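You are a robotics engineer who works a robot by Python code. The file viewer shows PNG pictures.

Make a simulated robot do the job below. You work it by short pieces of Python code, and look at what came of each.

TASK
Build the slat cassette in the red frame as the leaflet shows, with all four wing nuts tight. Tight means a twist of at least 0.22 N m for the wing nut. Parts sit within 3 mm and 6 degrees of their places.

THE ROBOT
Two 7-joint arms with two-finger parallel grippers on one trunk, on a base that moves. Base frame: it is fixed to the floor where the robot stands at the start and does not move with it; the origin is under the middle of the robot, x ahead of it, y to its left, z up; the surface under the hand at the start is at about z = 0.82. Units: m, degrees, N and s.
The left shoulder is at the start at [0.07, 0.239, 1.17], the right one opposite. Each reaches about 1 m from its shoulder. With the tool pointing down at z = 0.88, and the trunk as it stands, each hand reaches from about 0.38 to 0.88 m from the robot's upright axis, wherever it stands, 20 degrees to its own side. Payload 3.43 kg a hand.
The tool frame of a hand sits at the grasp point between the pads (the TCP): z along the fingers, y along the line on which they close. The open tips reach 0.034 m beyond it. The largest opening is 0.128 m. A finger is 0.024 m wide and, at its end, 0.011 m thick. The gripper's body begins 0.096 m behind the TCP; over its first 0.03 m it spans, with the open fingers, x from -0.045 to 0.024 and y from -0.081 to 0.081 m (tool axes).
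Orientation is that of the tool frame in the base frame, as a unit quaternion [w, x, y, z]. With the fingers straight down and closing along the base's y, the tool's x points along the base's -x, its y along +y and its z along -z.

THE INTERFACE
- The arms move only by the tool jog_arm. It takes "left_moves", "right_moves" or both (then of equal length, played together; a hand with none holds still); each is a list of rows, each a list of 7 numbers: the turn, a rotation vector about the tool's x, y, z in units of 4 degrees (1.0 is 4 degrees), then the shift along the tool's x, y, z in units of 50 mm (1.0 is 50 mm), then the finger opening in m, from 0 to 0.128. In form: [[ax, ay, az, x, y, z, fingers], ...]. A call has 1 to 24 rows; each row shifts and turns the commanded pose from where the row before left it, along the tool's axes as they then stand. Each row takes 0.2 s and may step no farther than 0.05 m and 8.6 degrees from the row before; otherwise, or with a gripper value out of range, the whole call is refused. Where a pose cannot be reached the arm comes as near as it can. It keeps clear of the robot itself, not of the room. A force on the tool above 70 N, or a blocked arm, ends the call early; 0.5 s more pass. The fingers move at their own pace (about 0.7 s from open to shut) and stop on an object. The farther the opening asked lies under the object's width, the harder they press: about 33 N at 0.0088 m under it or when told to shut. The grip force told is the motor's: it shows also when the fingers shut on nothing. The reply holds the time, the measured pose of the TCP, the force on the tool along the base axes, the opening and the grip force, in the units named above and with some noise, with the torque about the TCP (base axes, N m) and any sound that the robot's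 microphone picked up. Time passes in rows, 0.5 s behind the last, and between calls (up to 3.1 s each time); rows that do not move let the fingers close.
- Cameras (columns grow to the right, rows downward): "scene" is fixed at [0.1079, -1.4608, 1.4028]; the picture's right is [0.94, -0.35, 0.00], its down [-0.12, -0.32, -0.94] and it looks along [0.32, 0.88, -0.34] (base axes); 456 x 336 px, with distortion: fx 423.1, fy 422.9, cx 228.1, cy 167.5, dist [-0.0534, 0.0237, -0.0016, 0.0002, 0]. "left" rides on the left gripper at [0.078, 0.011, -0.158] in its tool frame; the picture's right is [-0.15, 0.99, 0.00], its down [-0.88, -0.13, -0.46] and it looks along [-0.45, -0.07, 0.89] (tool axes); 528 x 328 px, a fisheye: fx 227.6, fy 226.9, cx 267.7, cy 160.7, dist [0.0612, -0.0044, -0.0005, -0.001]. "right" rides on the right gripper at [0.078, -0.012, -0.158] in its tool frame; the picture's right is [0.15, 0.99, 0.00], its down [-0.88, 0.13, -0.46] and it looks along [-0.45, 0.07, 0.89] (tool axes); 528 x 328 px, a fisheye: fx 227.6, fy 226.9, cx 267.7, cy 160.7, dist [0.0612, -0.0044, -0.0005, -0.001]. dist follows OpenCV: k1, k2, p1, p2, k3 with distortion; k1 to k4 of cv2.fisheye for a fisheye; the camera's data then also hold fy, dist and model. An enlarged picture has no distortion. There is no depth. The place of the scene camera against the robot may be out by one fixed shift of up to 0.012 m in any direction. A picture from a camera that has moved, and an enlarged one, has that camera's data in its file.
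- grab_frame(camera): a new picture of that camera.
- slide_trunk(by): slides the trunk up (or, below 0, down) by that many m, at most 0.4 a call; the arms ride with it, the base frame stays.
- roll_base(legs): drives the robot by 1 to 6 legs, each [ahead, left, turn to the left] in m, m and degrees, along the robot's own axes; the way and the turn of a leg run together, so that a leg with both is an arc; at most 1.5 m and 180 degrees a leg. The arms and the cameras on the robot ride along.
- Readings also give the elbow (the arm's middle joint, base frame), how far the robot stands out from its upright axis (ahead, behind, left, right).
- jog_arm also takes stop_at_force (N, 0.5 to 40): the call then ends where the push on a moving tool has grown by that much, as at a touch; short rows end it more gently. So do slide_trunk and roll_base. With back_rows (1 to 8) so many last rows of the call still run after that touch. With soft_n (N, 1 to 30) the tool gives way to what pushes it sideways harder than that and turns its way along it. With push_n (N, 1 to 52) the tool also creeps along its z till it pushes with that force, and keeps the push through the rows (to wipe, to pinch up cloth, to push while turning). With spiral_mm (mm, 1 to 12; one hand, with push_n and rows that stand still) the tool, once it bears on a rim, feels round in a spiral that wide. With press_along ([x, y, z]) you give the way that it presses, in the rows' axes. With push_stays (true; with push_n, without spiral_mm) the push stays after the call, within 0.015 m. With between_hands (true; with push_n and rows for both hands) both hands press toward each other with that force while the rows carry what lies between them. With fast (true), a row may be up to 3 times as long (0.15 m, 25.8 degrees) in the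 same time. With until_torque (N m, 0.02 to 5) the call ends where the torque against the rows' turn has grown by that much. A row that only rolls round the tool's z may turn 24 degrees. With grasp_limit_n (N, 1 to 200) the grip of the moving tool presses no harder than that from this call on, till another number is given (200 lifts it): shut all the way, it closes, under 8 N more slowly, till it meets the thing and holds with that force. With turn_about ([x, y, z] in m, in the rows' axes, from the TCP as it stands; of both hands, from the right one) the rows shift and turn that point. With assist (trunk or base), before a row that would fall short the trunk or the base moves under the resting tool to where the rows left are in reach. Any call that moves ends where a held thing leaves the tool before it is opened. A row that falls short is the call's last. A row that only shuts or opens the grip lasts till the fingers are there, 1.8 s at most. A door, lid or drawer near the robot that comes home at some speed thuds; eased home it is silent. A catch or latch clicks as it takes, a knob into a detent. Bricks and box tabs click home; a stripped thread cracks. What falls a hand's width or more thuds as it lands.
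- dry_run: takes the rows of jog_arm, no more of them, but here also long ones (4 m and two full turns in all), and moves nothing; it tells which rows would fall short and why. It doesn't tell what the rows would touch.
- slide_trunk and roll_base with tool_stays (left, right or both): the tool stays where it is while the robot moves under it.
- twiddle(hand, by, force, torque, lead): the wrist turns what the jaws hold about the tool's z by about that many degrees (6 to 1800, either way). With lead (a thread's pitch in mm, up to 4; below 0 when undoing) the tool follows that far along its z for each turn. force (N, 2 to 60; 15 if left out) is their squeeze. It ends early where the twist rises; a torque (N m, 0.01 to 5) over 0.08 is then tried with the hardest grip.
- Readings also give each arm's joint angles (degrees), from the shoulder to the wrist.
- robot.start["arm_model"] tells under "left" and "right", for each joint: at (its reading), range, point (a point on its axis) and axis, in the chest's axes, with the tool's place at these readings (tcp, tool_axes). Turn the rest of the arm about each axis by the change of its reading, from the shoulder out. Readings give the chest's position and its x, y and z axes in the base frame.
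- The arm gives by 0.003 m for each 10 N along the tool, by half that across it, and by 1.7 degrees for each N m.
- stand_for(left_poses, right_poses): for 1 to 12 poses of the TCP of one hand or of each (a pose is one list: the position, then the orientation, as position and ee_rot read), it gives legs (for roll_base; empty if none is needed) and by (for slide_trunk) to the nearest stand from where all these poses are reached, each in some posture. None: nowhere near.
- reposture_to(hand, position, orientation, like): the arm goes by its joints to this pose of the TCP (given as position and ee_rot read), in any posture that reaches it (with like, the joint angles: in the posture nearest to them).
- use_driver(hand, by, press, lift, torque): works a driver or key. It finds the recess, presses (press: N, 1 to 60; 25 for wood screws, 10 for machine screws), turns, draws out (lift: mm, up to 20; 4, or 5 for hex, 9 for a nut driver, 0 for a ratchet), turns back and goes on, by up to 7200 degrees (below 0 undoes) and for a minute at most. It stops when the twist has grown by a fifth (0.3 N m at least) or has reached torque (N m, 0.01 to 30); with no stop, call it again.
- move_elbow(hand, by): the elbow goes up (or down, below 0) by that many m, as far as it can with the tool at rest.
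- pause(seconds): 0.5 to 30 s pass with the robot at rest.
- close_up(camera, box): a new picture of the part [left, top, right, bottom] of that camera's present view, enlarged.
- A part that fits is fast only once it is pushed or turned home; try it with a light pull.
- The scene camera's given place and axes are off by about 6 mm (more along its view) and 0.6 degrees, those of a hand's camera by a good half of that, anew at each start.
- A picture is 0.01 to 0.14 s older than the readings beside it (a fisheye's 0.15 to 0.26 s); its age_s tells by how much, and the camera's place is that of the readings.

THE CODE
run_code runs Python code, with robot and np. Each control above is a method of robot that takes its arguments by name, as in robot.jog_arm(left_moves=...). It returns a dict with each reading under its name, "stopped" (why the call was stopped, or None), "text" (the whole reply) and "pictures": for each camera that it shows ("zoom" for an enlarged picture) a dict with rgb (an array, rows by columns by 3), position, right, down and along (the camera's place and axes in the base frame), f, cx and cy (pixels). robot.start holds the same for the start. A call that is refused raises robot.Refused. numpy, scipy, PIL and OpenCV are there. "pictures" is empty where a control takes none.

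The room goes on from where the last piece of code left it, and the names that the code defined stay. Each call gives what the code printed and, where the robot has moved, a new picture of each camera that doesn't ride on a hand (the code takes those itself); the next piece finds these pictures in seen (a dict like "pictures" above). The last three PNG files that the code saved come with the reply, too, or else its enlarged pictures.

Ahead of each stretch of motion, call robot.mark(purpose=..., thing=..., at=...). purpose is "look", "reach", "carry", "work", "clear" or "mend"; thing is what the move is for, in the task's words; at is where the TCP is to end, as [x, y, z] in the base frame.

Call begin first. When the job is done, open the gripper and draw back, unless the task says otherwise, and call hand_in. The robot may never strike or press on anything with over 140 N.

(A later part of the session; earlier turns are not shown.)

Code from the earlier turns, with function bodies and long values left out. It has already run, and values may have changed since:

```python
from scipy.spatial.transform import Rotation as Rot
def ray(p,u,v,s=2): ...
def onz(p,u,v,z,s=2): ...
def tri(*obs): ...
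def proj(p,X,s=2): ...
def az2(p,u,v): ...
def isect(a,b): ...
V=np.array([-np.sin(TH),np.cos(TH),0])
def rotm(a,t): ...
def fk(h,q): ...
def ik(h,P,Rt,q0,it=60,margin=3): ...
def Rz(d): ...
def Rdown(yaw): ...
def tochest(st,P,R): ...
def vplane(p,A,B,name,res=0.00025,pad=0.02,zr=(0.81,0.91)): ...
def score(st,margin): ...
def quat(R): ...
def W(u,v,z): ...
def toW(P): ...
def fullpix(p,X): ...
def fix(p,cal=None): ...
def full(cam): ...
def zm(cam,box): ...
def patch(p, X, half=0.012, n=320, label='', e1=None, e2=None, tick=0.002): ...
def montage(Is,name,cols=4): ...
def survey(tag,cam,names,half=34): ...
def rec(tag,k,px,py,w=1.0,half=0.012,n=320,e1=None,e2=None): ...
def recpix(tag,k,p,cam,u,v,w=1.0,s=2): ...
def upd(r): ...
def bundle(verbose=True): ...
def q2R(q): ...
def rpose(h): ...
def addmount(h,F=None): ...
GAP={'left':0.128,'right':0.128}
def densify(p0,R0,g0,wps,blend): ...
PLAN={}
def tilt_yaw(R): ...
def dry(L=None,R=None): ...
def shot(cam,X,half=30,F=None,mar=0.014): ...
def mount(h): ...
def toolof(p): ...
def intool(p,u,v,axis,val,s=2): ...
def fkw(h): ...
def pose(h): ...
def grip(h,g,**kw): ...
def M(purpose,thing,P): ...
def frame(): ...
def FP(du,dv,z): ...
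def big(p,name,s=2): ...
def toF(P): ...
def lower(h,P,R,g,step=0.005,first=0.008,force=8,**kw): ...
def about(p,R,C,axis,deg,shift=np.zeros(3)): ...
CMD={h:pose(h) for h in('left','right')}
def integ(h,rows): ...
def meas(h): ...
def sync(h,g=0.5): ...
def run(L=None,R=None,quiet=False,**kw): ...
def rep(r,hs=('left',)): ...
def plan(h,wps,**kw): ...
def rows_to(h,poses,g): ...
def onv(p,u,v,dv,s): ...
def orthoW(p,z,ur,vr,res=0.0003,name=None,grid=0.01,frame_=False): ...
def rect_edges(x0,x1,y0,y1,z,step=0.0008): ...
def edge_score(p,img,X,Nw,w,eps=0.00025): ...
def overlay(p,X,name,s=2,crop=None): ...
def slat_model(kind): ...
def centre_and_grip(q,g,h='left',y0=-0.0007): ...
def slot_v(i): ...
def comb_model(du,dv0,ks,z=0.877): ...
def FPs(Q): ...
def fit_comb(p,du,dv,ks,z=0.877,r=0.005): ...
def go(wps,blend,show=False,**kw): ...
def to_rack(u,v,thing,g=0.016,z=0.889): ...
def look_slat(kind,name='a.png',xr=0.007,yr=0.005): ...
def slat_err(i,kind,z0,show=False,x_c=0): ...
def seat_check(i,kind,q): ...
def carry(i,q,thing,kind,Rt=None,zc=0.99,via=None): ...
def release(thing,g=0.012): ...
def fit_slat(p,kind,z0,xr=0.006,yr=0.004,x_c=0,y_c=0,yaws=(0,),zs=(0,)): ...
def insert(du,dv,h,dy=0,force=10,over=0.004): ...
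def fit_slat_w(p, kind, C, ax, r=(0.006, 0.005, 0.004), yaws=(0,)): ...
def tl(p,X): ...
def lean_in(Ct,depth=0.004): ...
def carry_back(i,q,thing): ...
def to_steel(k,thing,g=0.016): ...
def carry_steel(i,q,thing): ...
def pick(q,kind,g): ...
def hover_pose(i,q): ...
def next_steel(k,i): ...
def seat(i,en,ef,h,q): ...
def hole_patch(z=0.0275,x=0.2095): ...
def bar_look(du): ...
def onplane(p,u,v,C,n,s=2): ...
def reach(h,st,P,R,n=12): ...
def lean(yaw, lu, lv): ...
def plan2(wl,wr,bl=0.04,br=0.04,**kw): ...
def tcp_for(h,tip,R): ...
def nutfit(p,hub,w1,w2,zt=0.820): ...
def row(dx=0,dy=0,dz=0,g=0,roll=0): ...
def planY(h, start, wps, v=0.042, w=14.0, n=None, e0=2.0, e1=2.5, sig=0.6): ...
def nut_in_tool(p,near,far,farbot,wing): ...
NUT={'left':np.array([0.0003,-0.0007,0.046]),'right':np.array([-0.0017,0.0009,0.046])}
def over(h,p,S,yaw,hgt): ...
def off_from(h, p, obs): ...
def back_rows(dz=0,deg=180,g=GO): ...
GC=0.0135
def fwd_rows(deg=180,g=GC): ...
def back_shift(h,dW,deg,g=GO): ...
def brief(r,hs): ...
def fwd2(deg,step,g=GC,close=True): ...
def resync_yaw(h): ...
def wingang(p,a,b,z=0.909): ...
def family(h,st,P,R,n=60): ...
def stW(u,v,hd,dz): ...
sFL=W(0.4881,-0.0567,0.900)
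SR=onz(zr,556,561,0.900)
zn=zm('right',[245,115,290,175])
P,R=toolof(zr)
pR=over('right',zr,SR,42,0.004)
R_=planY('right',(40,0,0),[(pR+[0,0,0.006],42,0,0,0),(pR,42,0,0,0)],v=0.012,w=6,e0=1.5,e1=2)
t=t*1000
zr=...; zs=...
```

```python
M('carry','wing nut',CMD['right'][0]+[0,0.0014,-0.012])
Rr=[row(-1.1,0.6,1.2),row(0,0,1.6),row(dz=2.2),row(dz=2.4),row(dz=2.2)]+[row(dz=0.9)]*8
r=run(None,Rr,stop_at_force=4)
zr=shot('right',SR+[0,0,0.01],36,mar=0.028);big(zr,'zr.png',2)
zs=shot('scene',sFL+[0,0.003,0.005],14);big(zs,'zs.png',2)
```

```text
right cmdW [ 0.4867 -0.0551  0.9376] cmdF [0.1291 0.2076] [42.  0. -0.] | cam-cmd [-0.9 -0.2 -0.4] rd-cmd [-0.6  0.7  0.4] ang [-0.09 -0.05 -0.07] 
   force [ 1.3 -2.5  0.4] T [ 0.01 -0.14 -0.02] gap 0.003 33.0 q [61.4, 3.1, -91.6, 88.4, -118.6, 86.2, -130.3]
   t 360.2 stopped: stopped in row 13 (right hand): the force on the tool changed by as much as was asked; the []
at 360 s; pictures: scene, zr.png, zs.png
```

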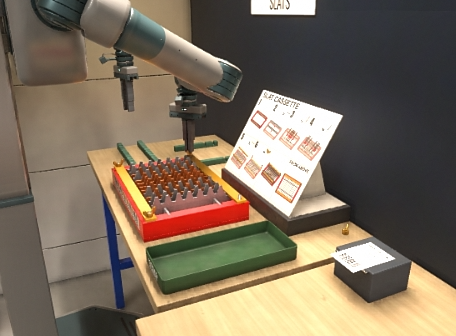

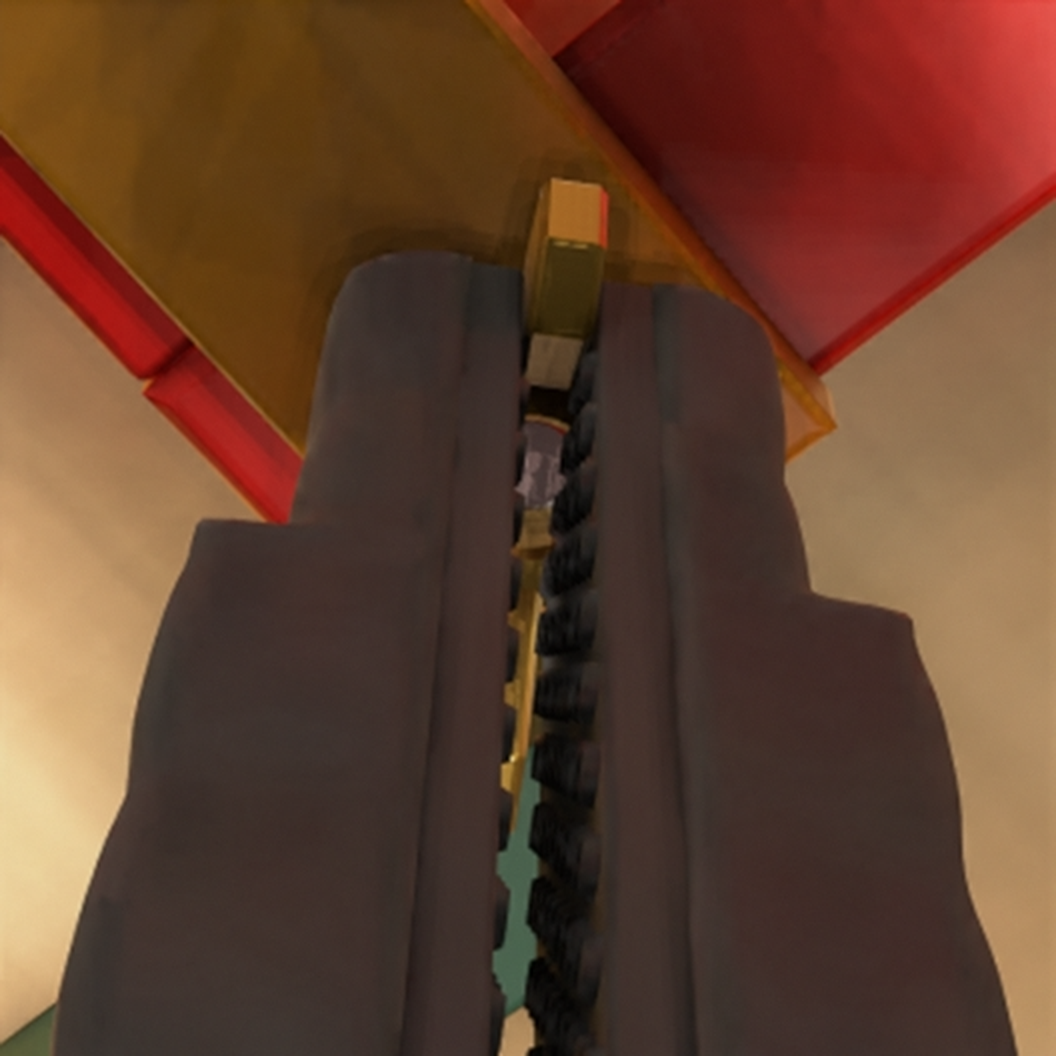

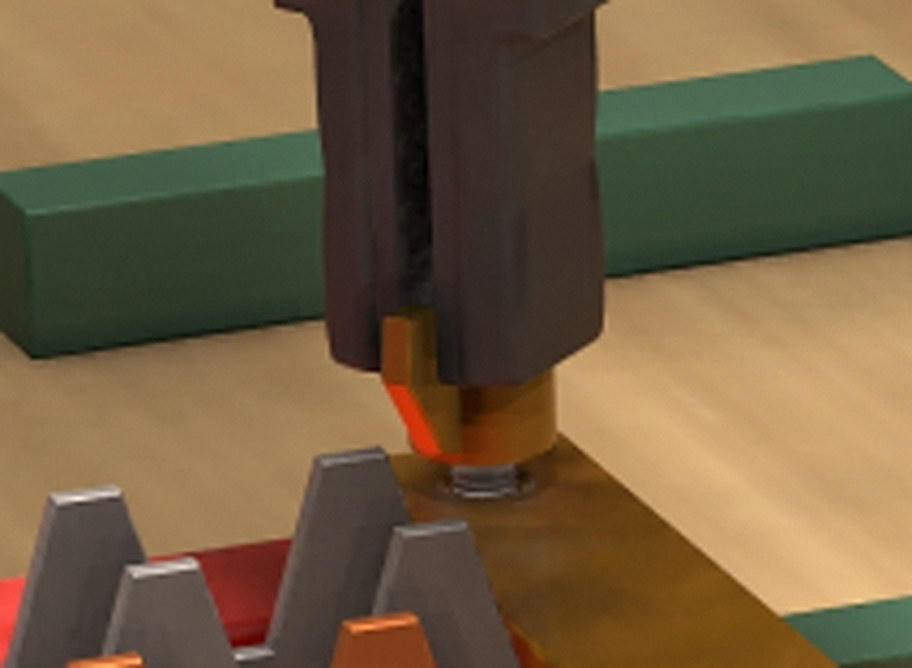

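```python
def first_stroke(deg,ex):
    n=int(np.ceil(deg/18+1));prof=np.r_[0.5,np.ones(n-2),0.5];prof/=prof.sum()
    Rr=[row(roll=deg*a) for a in prof]
    print(dry(None,Rr)['text'])
    M('work','wing nut',CMD['right'][0]-[0,0,0.001])
    p0,R0=CMD['right'];C=np.array([ex,0,0])
    r=upd(robot.jog_arm(right_moves=Rr,push_n=4,until_torque=0.15,turn_about=[float(ex),0,0]))
    R1=R0@Rot.from_rotvec([0,0,np.radians(deg)]).as_matrix();p1=p0+R0@C-R1@C
    pm,Rm=meas('right');CMD['right']=(pm,Rm) if r['stopped'] else (np.r_[p1[:2],pm[2]-0.0005],R1)
    rep(r,('right',));print(r['right_elbow']);return r
r=first_stroke(250,-0.0017)
zr=shot('right',SR+[0,0,0.01],36,mar=0.028);big(zr,'zr.png',2)
zs=shot('scene',sFL+[0,0.003,0.005],14);big(zs,'zs.png',2)
```

```text
15 rows; every row is in reach
every row is in reach
right cmdW [ 0.4894 -0.0548  0.9348] cmdF [0.1319 0.2079] [152.   0.  -0.] | cam-cmd [1.8 0.6 0.9] rd-cmd [-0.3  0.1  0.1] ang [0.02 0.51 0.22] 
   force [7.4 0.5 1.1] T [-0.09 -0.27  0.02] gap 0.003 33.0 q [30.6, -8.2, -48.7, 88.2, -161.2, 113.0, 87.6]
   t 364.1 stopped:  []
[0.3375, -0.3059, 1.0681]
at 364 s; pictures: scene, zr.png, zs.png
```

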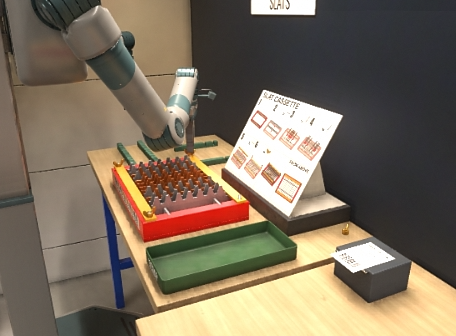

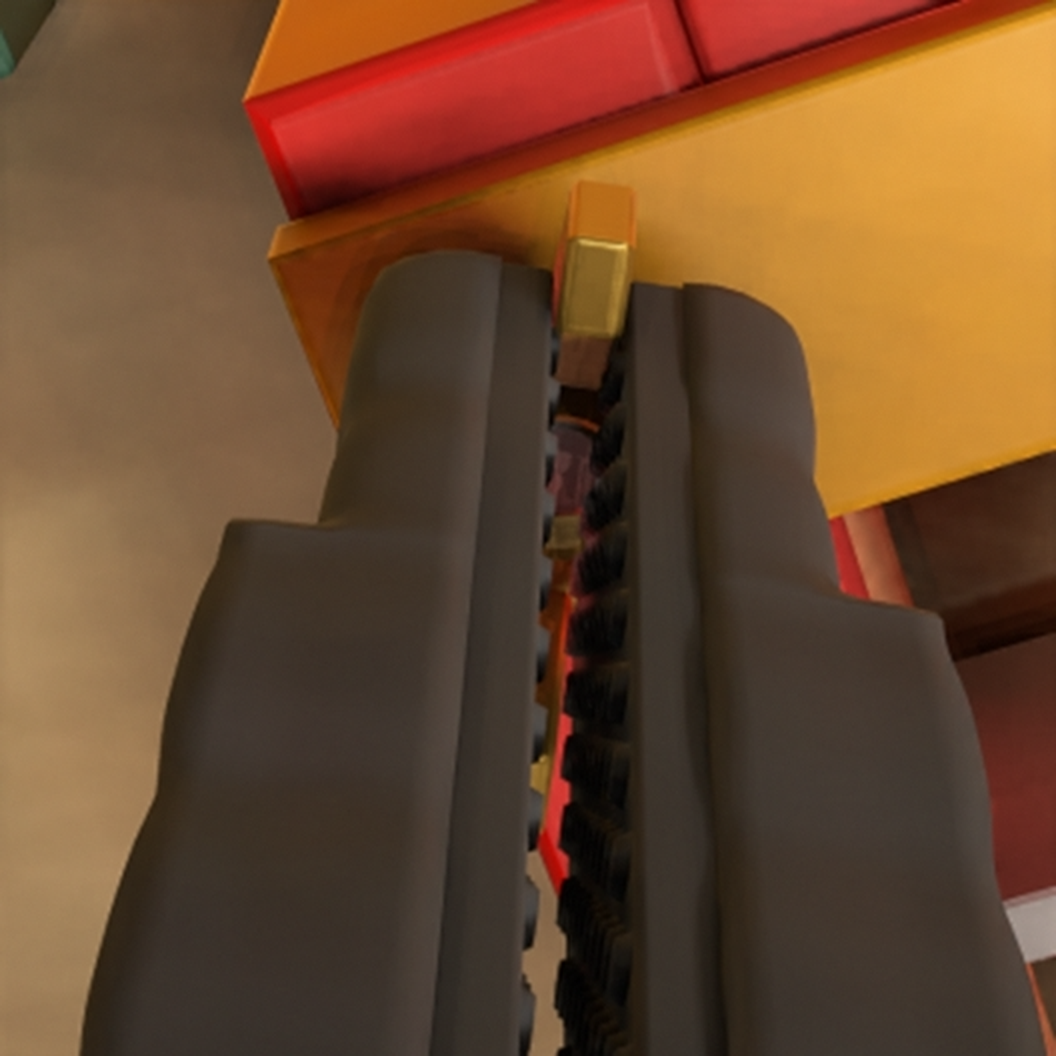

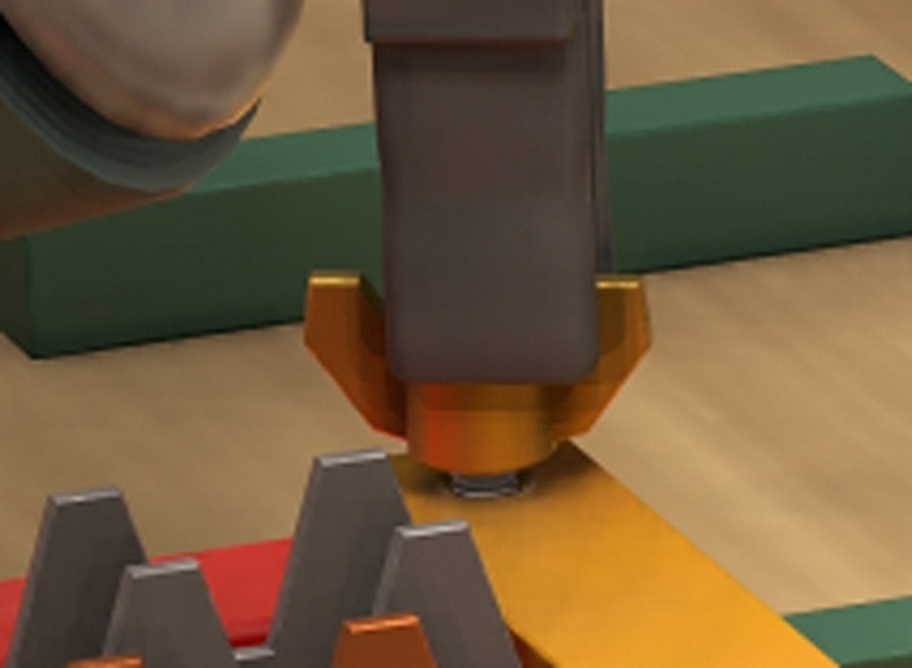

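```python
dW=(toW(W(0.4885,-0.0542,0.9235)-CMD['right'][0])*1000);print(dW)
M('work','wing nut',W(0.4885,-0.0542,0.9235))
r=run(None,back_shift('right',dW,195),fast=True);print(r['right_elbow'])
zr=shot('right',SR,40,mar=0.035);big(zr,'zr.png',2)
zs=shot('scene',sFL+[0,0.003,0.005],14);big(zs,'zs.png',2)
def studpix(p,X):
    # middle of the bright stud top near the predicted place
    return proj(p,X)
print(proj(zr,SR))
```

```text
[ -0.923    0.5876 -11.2682]
right cmdW [ 0.4885 -0.0542  0.9235] cmdF [0.1309 0.2085] [-13.   0.   0.] | cam-cmd [-1.3  0.4 -1.2] rd-cmd [-0.9  0.1 -0.5] ang [0.09 0.3  0.14] 
   force [ 0.4  0.1 -0.4] T [ 0.02 -0.01 -0.03] gap 0.05 0.0 q [66.7, 2.2, -100.8, 87.0, -113.7, 77.8, -72.5]
   t 368.0 stopped:  []
[0.5067, -0.3512, 1.2438]
[[537.9814 540.9645]]
at 368 s; pictures: scene, zr.png, zs.png
```

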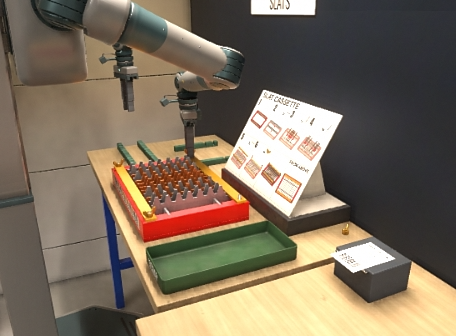

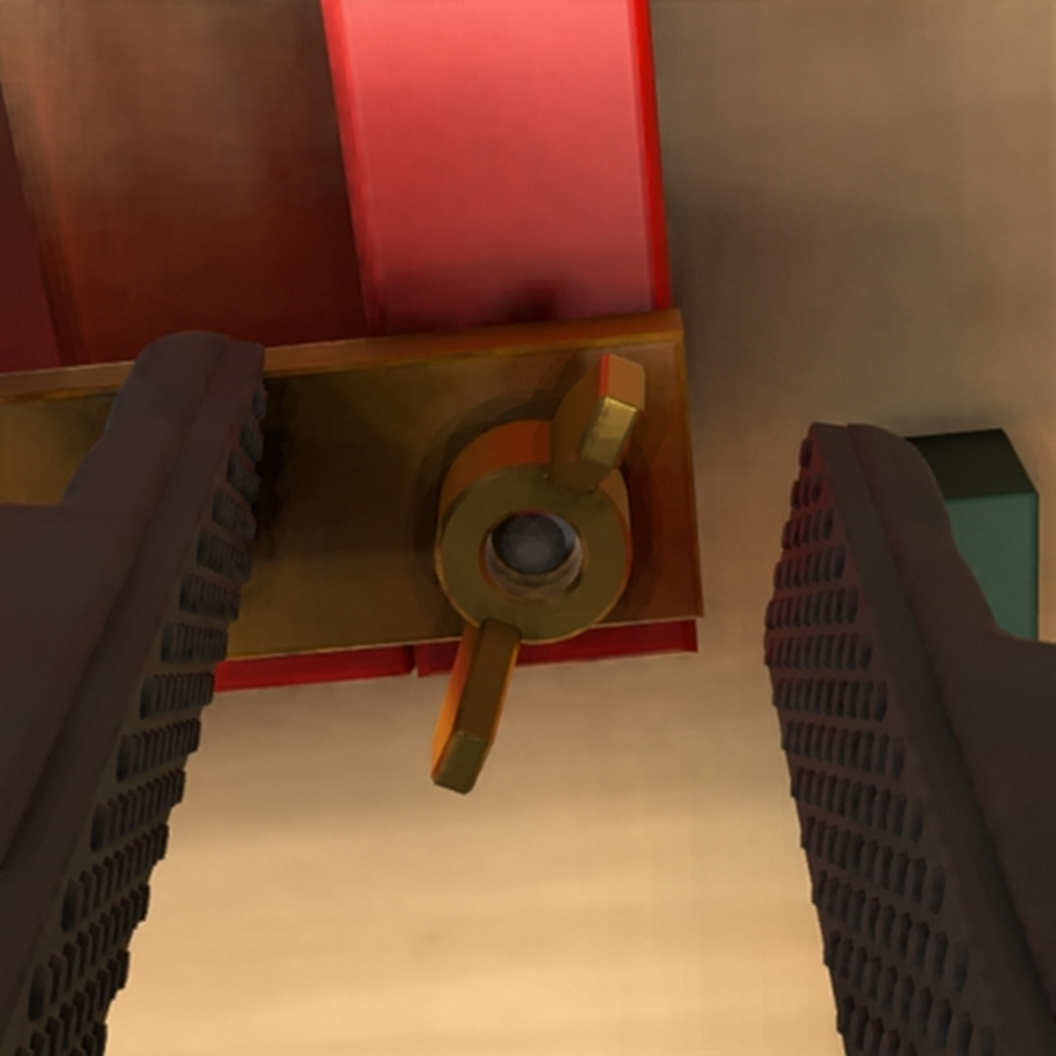

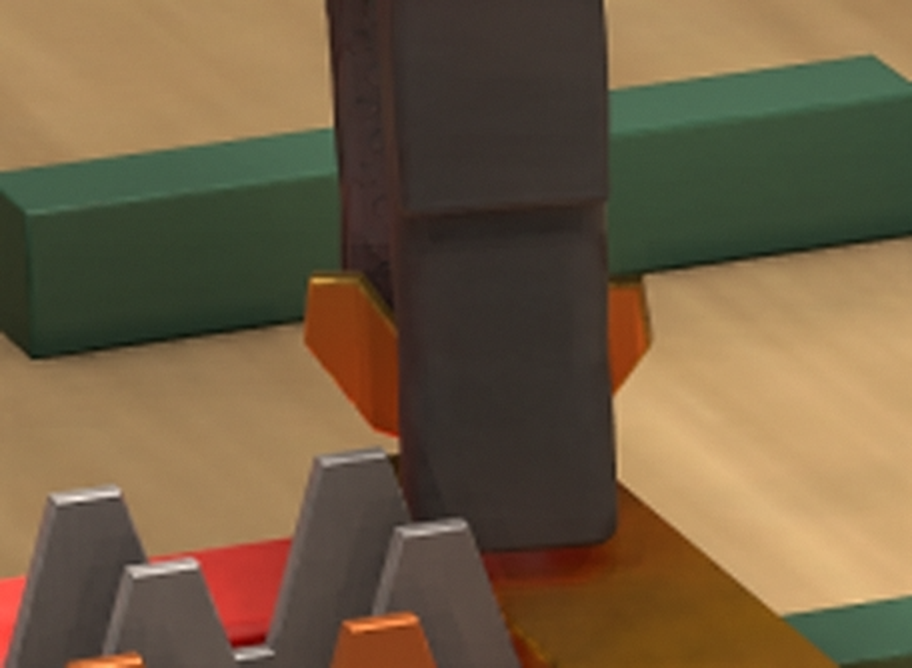

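```python
S=onz(zr,534,542,0.900);print(((tl(zr,S)-np.array([-0.0015,0.0008,0.034]))*1000).round(1))
def rundown(n,first_back=False):
    M('work','wing nut',CMD['right'][0]);corr=np.zeros(3)
    for i in range(n):
        if i or first_back:
            r=run(None,back_shift('right',corr,180),quiet=True,fast=True)
            if r['stopped']:print(r['text']);return r
        r=run(None,fwd_rows(180),quiet=True,until_torque=0.12);brief(r,('right',));print('   elbow',toW(r['right_elbow']).round(3))
        if r['stopped']:CMD['right']=meas('right');return r
        F=toW(r['right_force']);F[2]=0
        if np.linalg.norm(F)>12:return r
        corr=F*0.12*(np.linalg.norm(F)>3)
    return r
r=rundown(6)
zr=shot('right',SR,40,mar=0.035);big(zr,'zr.png',2)
zs=shot('scene',sFL+[0,0.003,0.005],14);big(zs,'zs.png',2)
```

```text
[  1.1   1.1 -11.7]
t 370.8 right F[ 3.1  4.3 -0.1] Tz 0.02 gap 0.0168 grip 13 q7 94 
   elbow [ 0.404 -0.383  1.132]
t 376.9 right F[ 2.4  2.  -0.2] Tz 0.01 gap 0.0172 grip 13 q7 94 
   elbow [ 0.409 -0.382  1.134]
t 382.6 right F[-0.   2.4  0.6] Tz 0.06 gap 0.0168 grip 13 q7 94 
   elbow [ 0.409 -0.383  1.134]
t 388.4 right F[-0.7  3.7  0.1] Tz 0.06 gap 0.0169 grip 13 q7 95 
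   elbow [ 0.408 -0.384  1.138]
t 394.1 right F[1.7 1.8 0.1] Tz 0.04 gap 0.0171 grip 13 q7 95 
   elbow [ 0.409 -0.387  1.139]
t 400.0 right F[ 1.6  1.9 -0.1] Tz 0.04 gap 0.0168 grip 13 q7 95 
   elbow [ 0.411 -0.385  1.141]
at 400 s; pictures: scene, zr.png, zs.png
```

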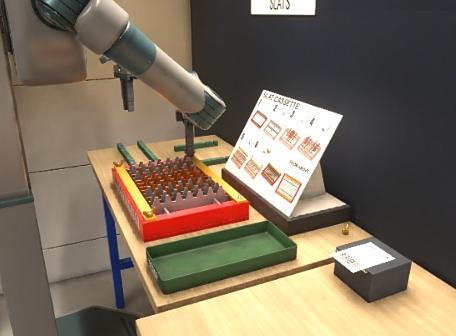

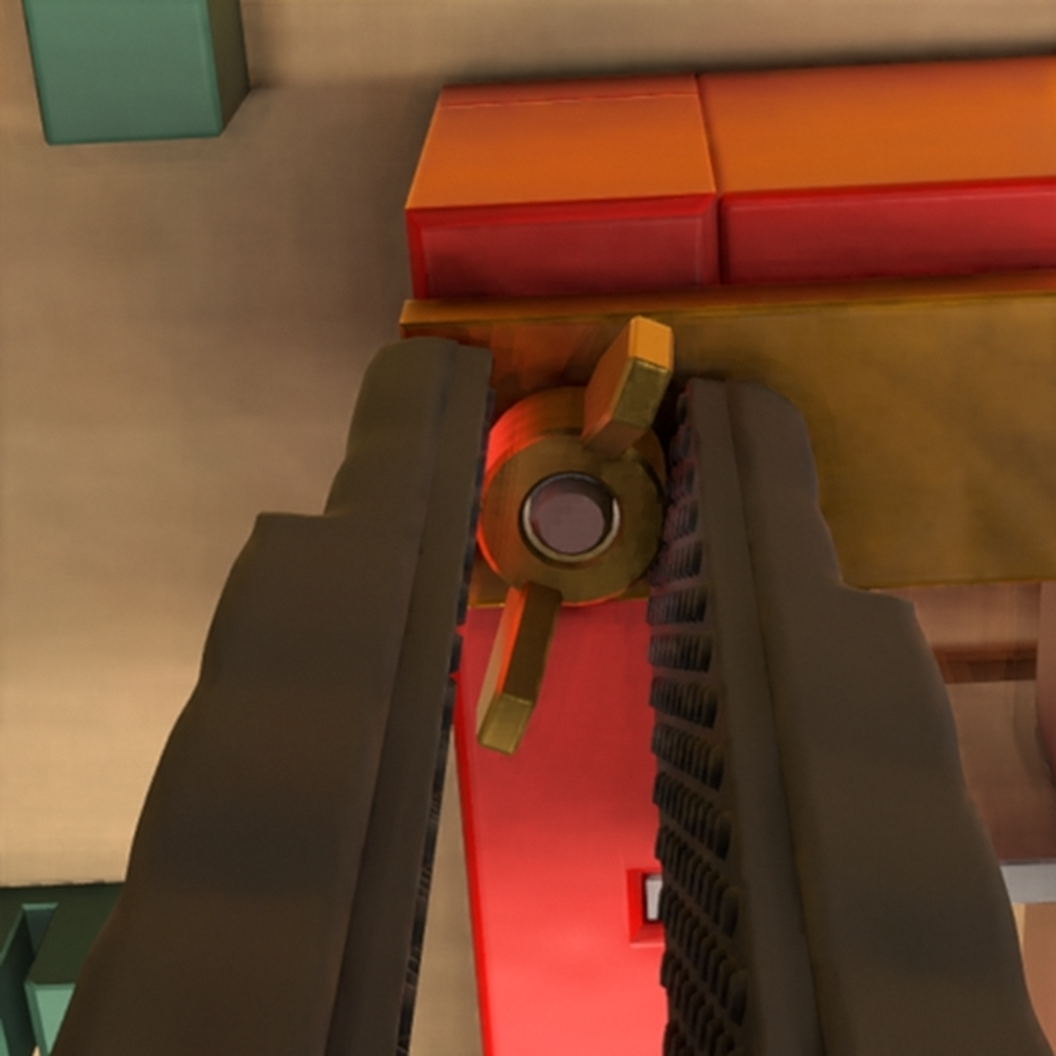

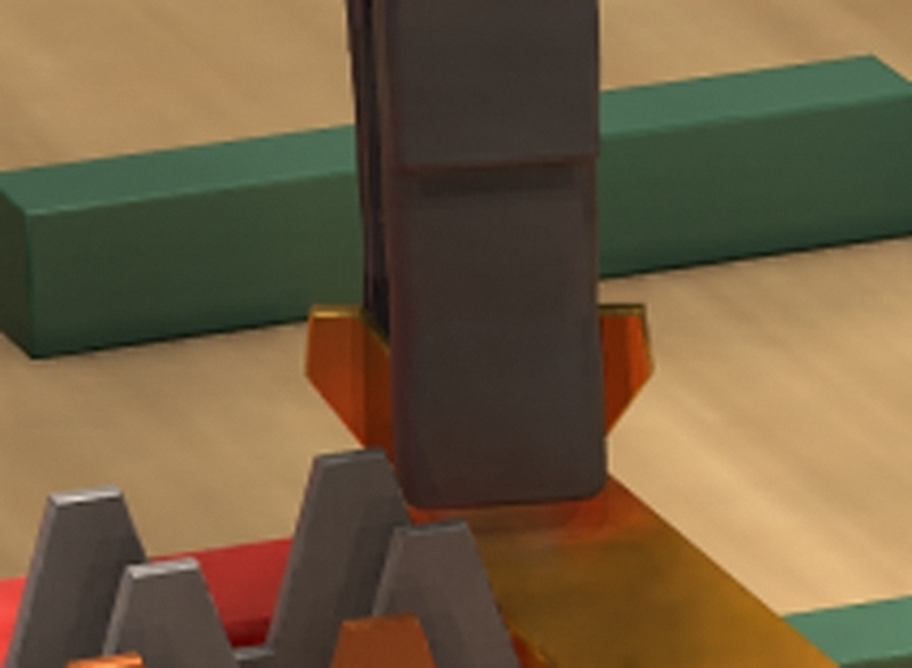

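```python
def finish(quick=115):
    M('work','wing nut',CMD['right'][0])
    r=run(None,back_shift('right',(0,0,0),180),quiet=True,fast=True)
    if r['stopped']:print(r['text']);return r
    prof=np.array([14,23,23,23,20,12.]);prof*=quick/prof.sum()
    rows=[row(g=GC)]+[row(g=GC,roll=a) for a in prof]+[row(g=GC,roll=4.3)]*17
    y0=tilt_yaw(CMD['right'][1])[0]
    r=upd(robot.jog_arm(right_moves=rows,until_torque=0.34));brief(r,('right',))
    CMD['right']=meas('right') if r['stopped'] else integ('right',rows);GAP['right']=GC
    print('turned',(y0-tilt_yaw(CMD['right'][1])[0])%360,[l for l in r['text'].split('\n') if 'sound' in l or 'heard' in l])
    if r['stopped'] and 'torque' in r['stopped']:
        r=run(None,[row(g=GC,roll=1.4)]*2+[row(g=GC)]*3,quiet=True);brief(r,('right',));print(r['right_wrist_torque'])
    return r
r=finish()
zr=shot('right',SR,40,mar=0.035);big(zr,'zr.png',2)
zs=shot('scene',sFL+[0,0.003,0.005],14);big(zs,'zs.png',2)
```

```text
t 408.3 right F[-0.5  2.2  0.5] Tz 0.02 gap 0.0176 grip 14 q7 90 stopped in row 22 (right hand): the torque grew by the amount asked; the commanded pose is now the measured one
turned 173.77303902554485 []
t 409.4 right F[-0.3  2.6  0.4] Tz 0.38 gap 0.0177 grip 15 q7 92 
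[0.06, 0.03, 0.38]
at 409 s; pictures: scene, zr.png, zs.png
```

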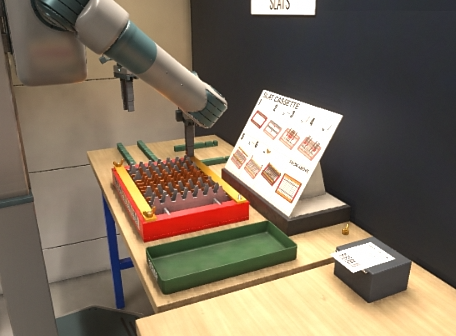

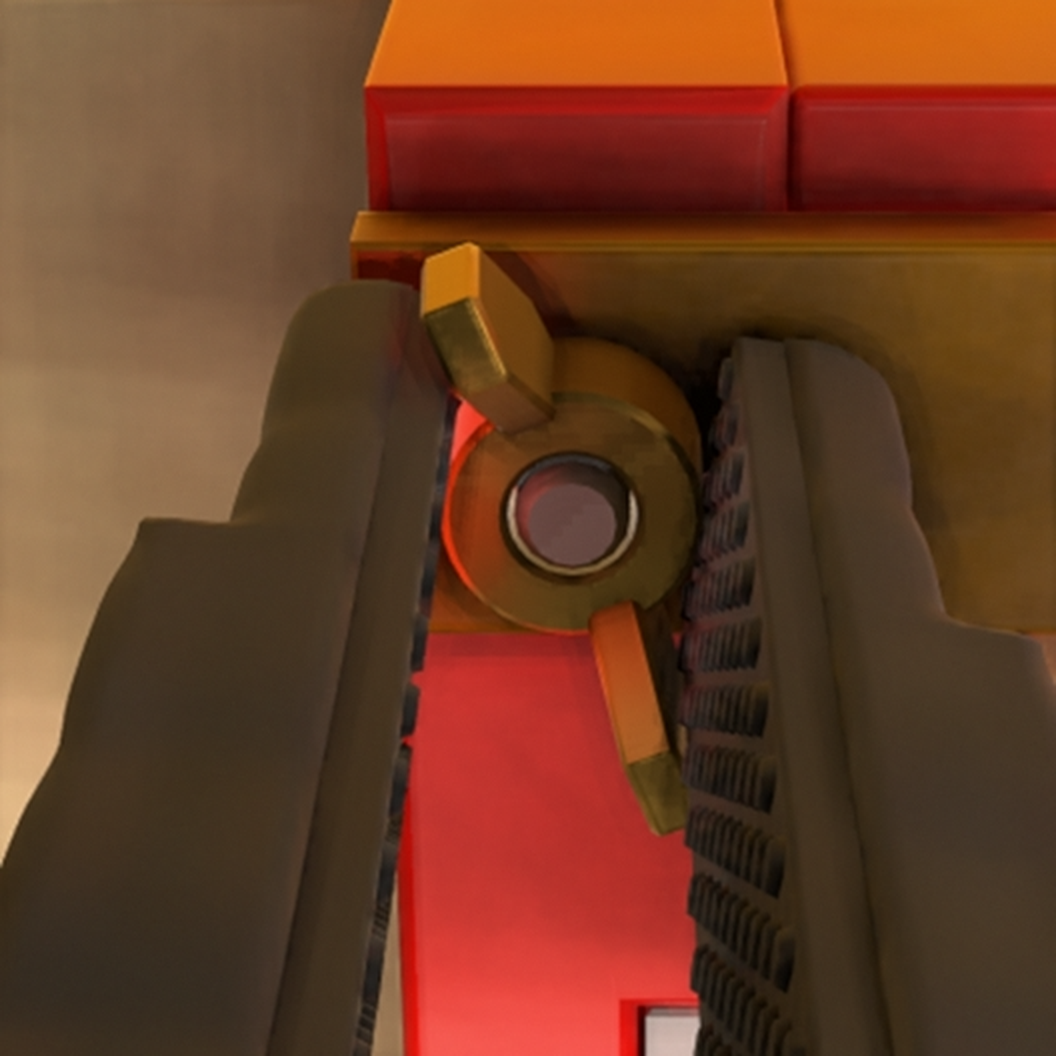

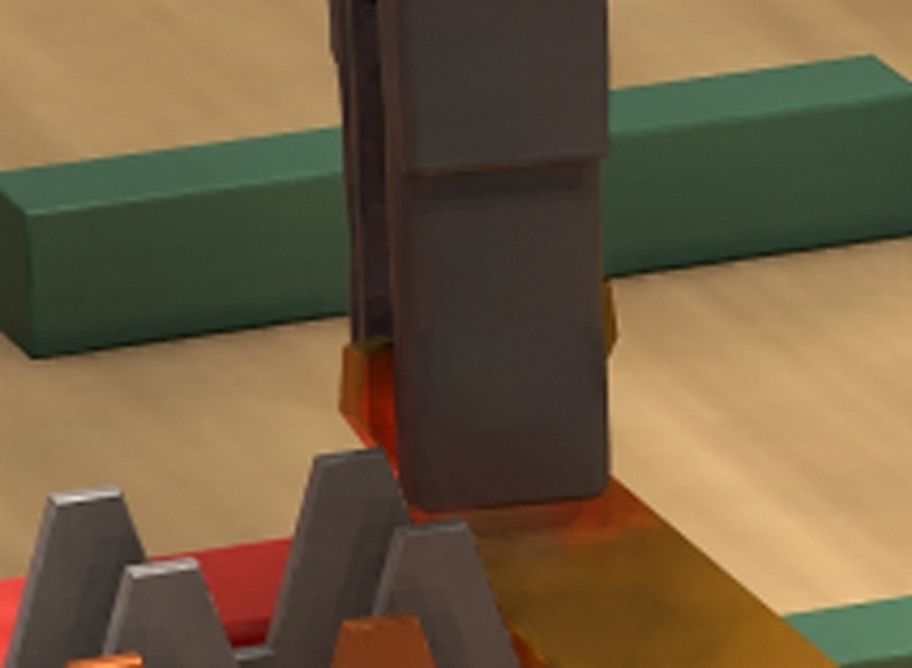

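```python
N4=W(0.7105,-0.675,0.832);yw=27
lu4,lv4=3.5*np.sin(np.radians(yw)),-3.5*np.cos(np.radians(yw));RN4=lean(yw,lu4,lv4)
y=tilt_yaw(CMD['right'][1])[0]%360;p0=CMD['right'][0]
M('clear','wing nut',p0+[0,0,0.06]);r=run(None,[row(g=0.03)],quiet=True)
pH=tcp_for('right',N4+W(-0.016,-0.010,0.036),RN4)
wr=[(p0+W(0,0,0.055),y,0,0,0.03),(W(0.485,-0.14,1.0),y,0,0,0.02),(W(0.51,-0.62,1.0),110,0,0,0.012),(W(0.59,-0.715,0.975),55,0,-2,0.012),(W(0.665,-0.705,0.93),30,lu4,lv4,0.012),(pH,yw,lu4,lv4,0.012)]
R_=planY('right',(y,0,0),wr,v=0.046,w=13,sig=0.5)
print(np.array([np.r_[toW(p),tilt_yaw(R)] for p,R in PLAN['right']]).round(3))
d=dry(None,R_)
p,R=PLAN['right'][-1];e=R.T@(tcp_for('right',N4,RN4)-p)*1000
if len(R_)<24:d2=dry(None,R_+[row(*e,g=0.012)])
```

```text
[[  0.489  -0.054   0.935 170.427   0.042   0.378]
 [  0.489  -0.059   0.966 170.427   0.04    0.363]
 [  0.487  -0.091   0.987 170.414   0.038   0.345]
 [  0.486  -0.135   0.997 169.578   0.041   0.326]
 [  0.487  -0.18    1.    165.314   0.061   0.304]
 [  0.489  -0.226   1.    159.619   0.086   0.279]
 [  0.492  -0.271   1.    153.878   0.106   0.252]
 [  0.494  -0.317   1.    148.137   0.122   0.224]
 [  0.497  -0.363   1.    142.396   0.133   0.195]
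 [  0.499  -0.408   1.    136.655   0.14    0.167]
 [  0.501  -0.454   1.    130.914   0.143   0.139]
 [  0.504  -0.499   1.    125.173   0.142   0.113]
 [  0.506  -0.545   1.    119.431   0.137   0.088]
 [  0.509  -0.59    1.    113.517   0.129   0.076]
 [  0.518  -0.626   0.997 104.881   0.119   0.24 ]
 [  0.535  -0.65    0.992  92.481   0.107   0.648]
 [  0.554  -0.673   0.986  79.578   0.088   1.095]
 [  0.573  -0.695   0.98   66.666   0.06    1.552]
 [  0.597  -0.71    0.97   53.753  -0.164   2.044]
 [  0.632  -0.709   0.949  40.957  -0.869   2.603]
 [  0.667  -0.701   0.926  31.106  -1.459   3.019]
 [  0.687  -0.692   0.908  27.871  -1.575   3.106]
 [  0.694  -0.689   0.902  27.043  -1.589   3.117]]
23 rows; every row is in reach
24 rows; every row is in reach
at 410 s; pictures: scene
```

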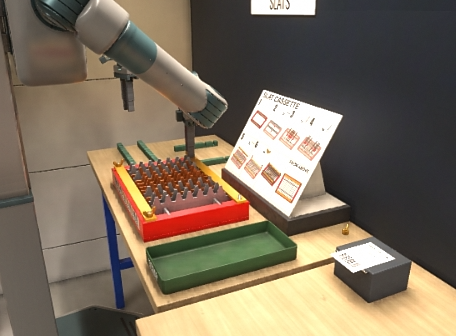

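```python
M('reach','wing nut',pH)
r=run(None,R_,fast=True);print(toW(r['right_elbow']))
pr=full('right');big(pr,'r.png',2)
zr=shot('right',N4+[0,0,0.008],30,mar=0.026);big(zr,'zr.png',2)
zs=zm('scene',[250,70,410,250]);big(zs,'zs.png',2)
```

```text
right cmdW [ 0.6943 -0.6889  0.9019] cmdF [ 0.3383 -0.4256] [27.04 -1.59  3.12] | cam-cmd [3.  0.8 1.2] rd-cmd [2.1 0.6 2.1] ang [ 0.26 -0.2  -0.08] 
   force [0.1 0.3 0.5] T [-0.01  0.03  0.02] gap 0.0126 0.1 q [51.5, 45.5, -56.8, 50.1, -109.3, 77.7, 156.5]
   t 415.6 stopped:  []
[ 0.3756 -0.6959  1.2319]
at 416 s; pictures: scene, r.png, zr.png, zs.png
```

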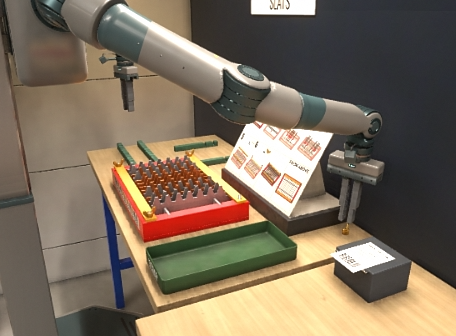

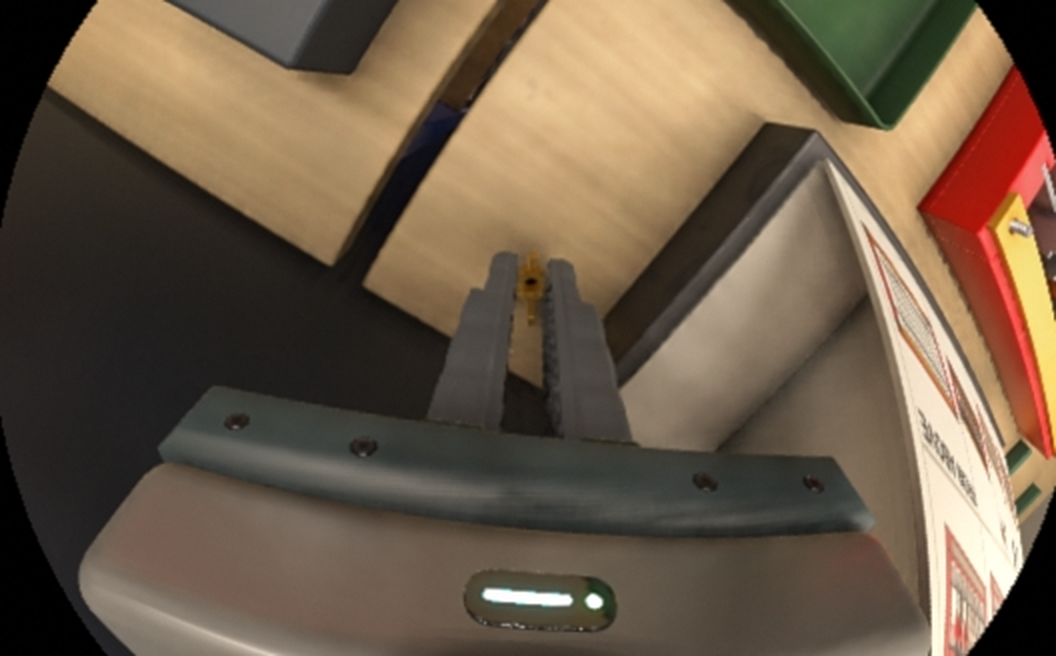

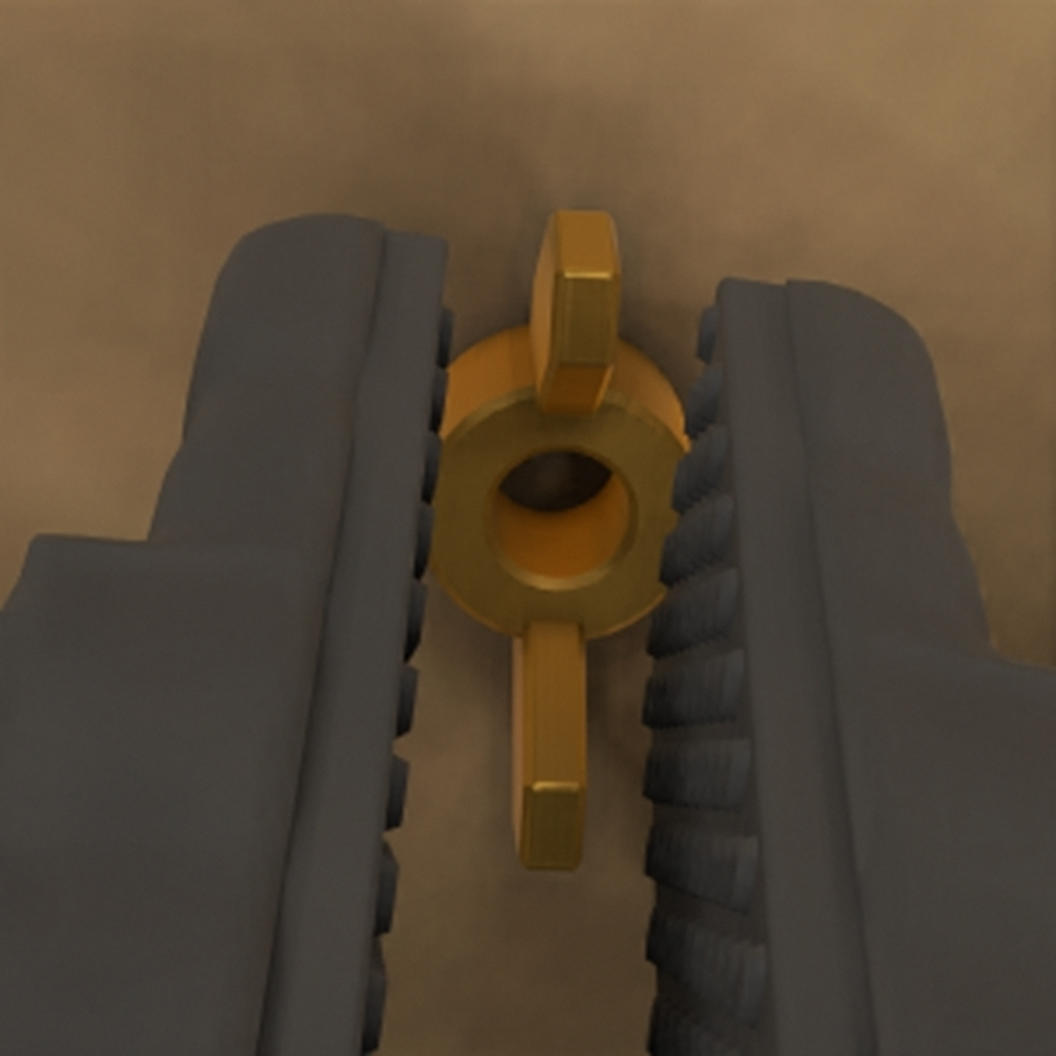

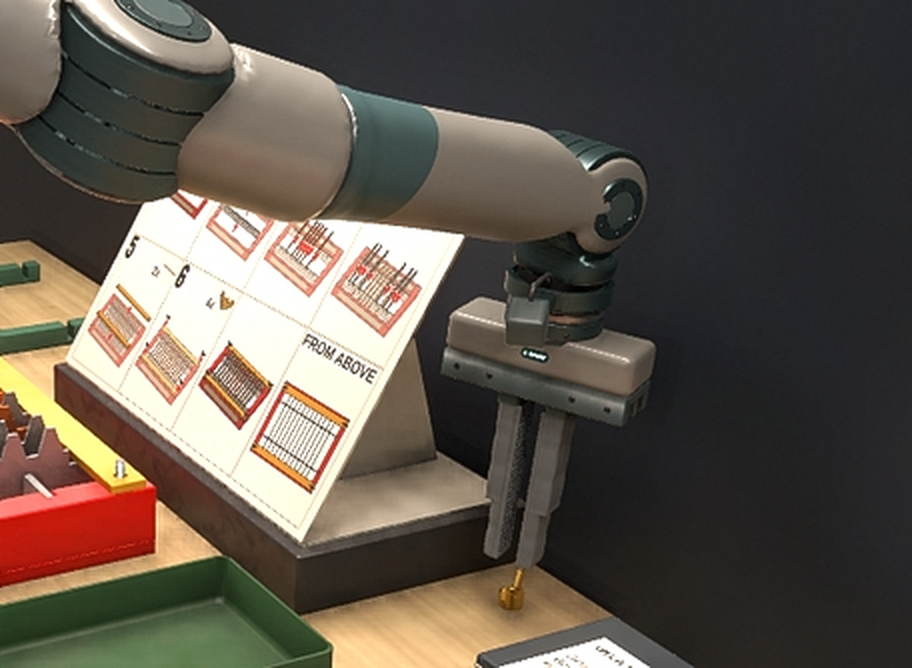

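```python
c=nutfit(zr,(561,516),(584,320),(552,827));print(wingang(zr,(584,320),(552,827),0.8435))
zb=zm('right',[150,100,260,200]);big(zb,'zb.png',2)
P,R=toolof(zr)
for nm,q in dict(c1=(-0.024,-0.062,-0.096),c1t=(-0.024,-0.062,-0.135),blk=(-0.045,-0.017,-0.135),c2=(-0.024,0.062,-0.135),wr=(0,0,-0.236)).items():
    X=P+R@np.array(q);print(nm,toW(X),proj(zs,X).round(0))
```

```text
hubW [ 0.7105 -0.6724  0.832 ] wingsW [ 0.7102 -0.6729  0.8435] span 0.0335 
 tool hub [-19.2   3.5  71.3] w1 [-1.9  2.5 59.8] w2 [-35.3   5.3  59.8]
(np.float64(-147.8), np.float64(-4.9))
c1 [ 0.75   -0.7371  0.995 ] [[643. 409.]]
c1t [ 0.7512 -0.7392  1.0339] [[654. 355.]]
blk [ 0.7493 -0.6896  1.0366] [[600. 330.]]
c2 [ 0.6945 -0.6292  1.0415] [[481. 309.]]
wr [ 0.7047 -0.7006  1.1386] [[576. 196.]]
at 416 s; pictures: zb.png
```

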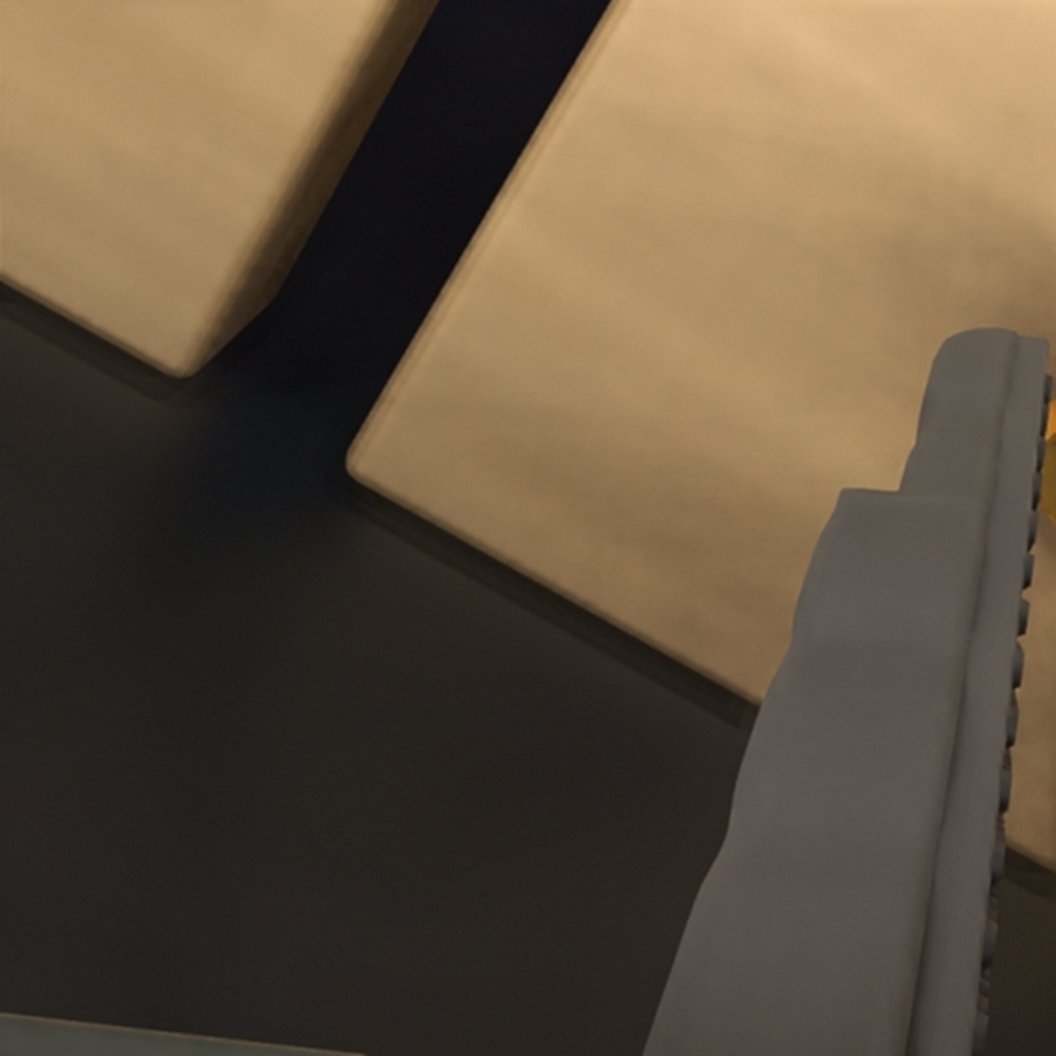

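```python
print('table back edge',toW(onz(zb,350,470,0.82)),toW(onz(zb,755,705,0.82)))
rows=[row(-17.0*a,2.6*a,19.3*a,0.012) for a in(0.1,0.17,0.18,0.18,0.17,0.13,0.07)]
M('reach','wing nut',integ('right',rows)[0])
r=run(None,rows,stop_at_force=6)
zr=shot('right',c+[0,0,0.008],30,mar=0.022);big(zr,'zr.png',2)
```

```text
table back edge [ 0.7686 -0.7508  0.82  ] [ 0.7698 -0.6897  0.82  ]
right cmdW [ 0.7078 -0.6778  0.8828] cmdF [ 0.3517 -0.4145] [27.04 -1.59  3.12] | cam-cmd [ 3.3 -0.1  1.9] rd-cmd [3.5 0.5 0.9] ang [ 0.21 -0.19 -0.06] 
   force [-0.6 -0.3 -0.8] T [-0.02  0.   -0.02] gap 0.0126 0.1 q [52.8, 41.0, -57.3, 42.4, -110.0, 75.8, 153.5]
   t 417.4 stopped:  []
at 417 s; pictures: scene, zr.png
```

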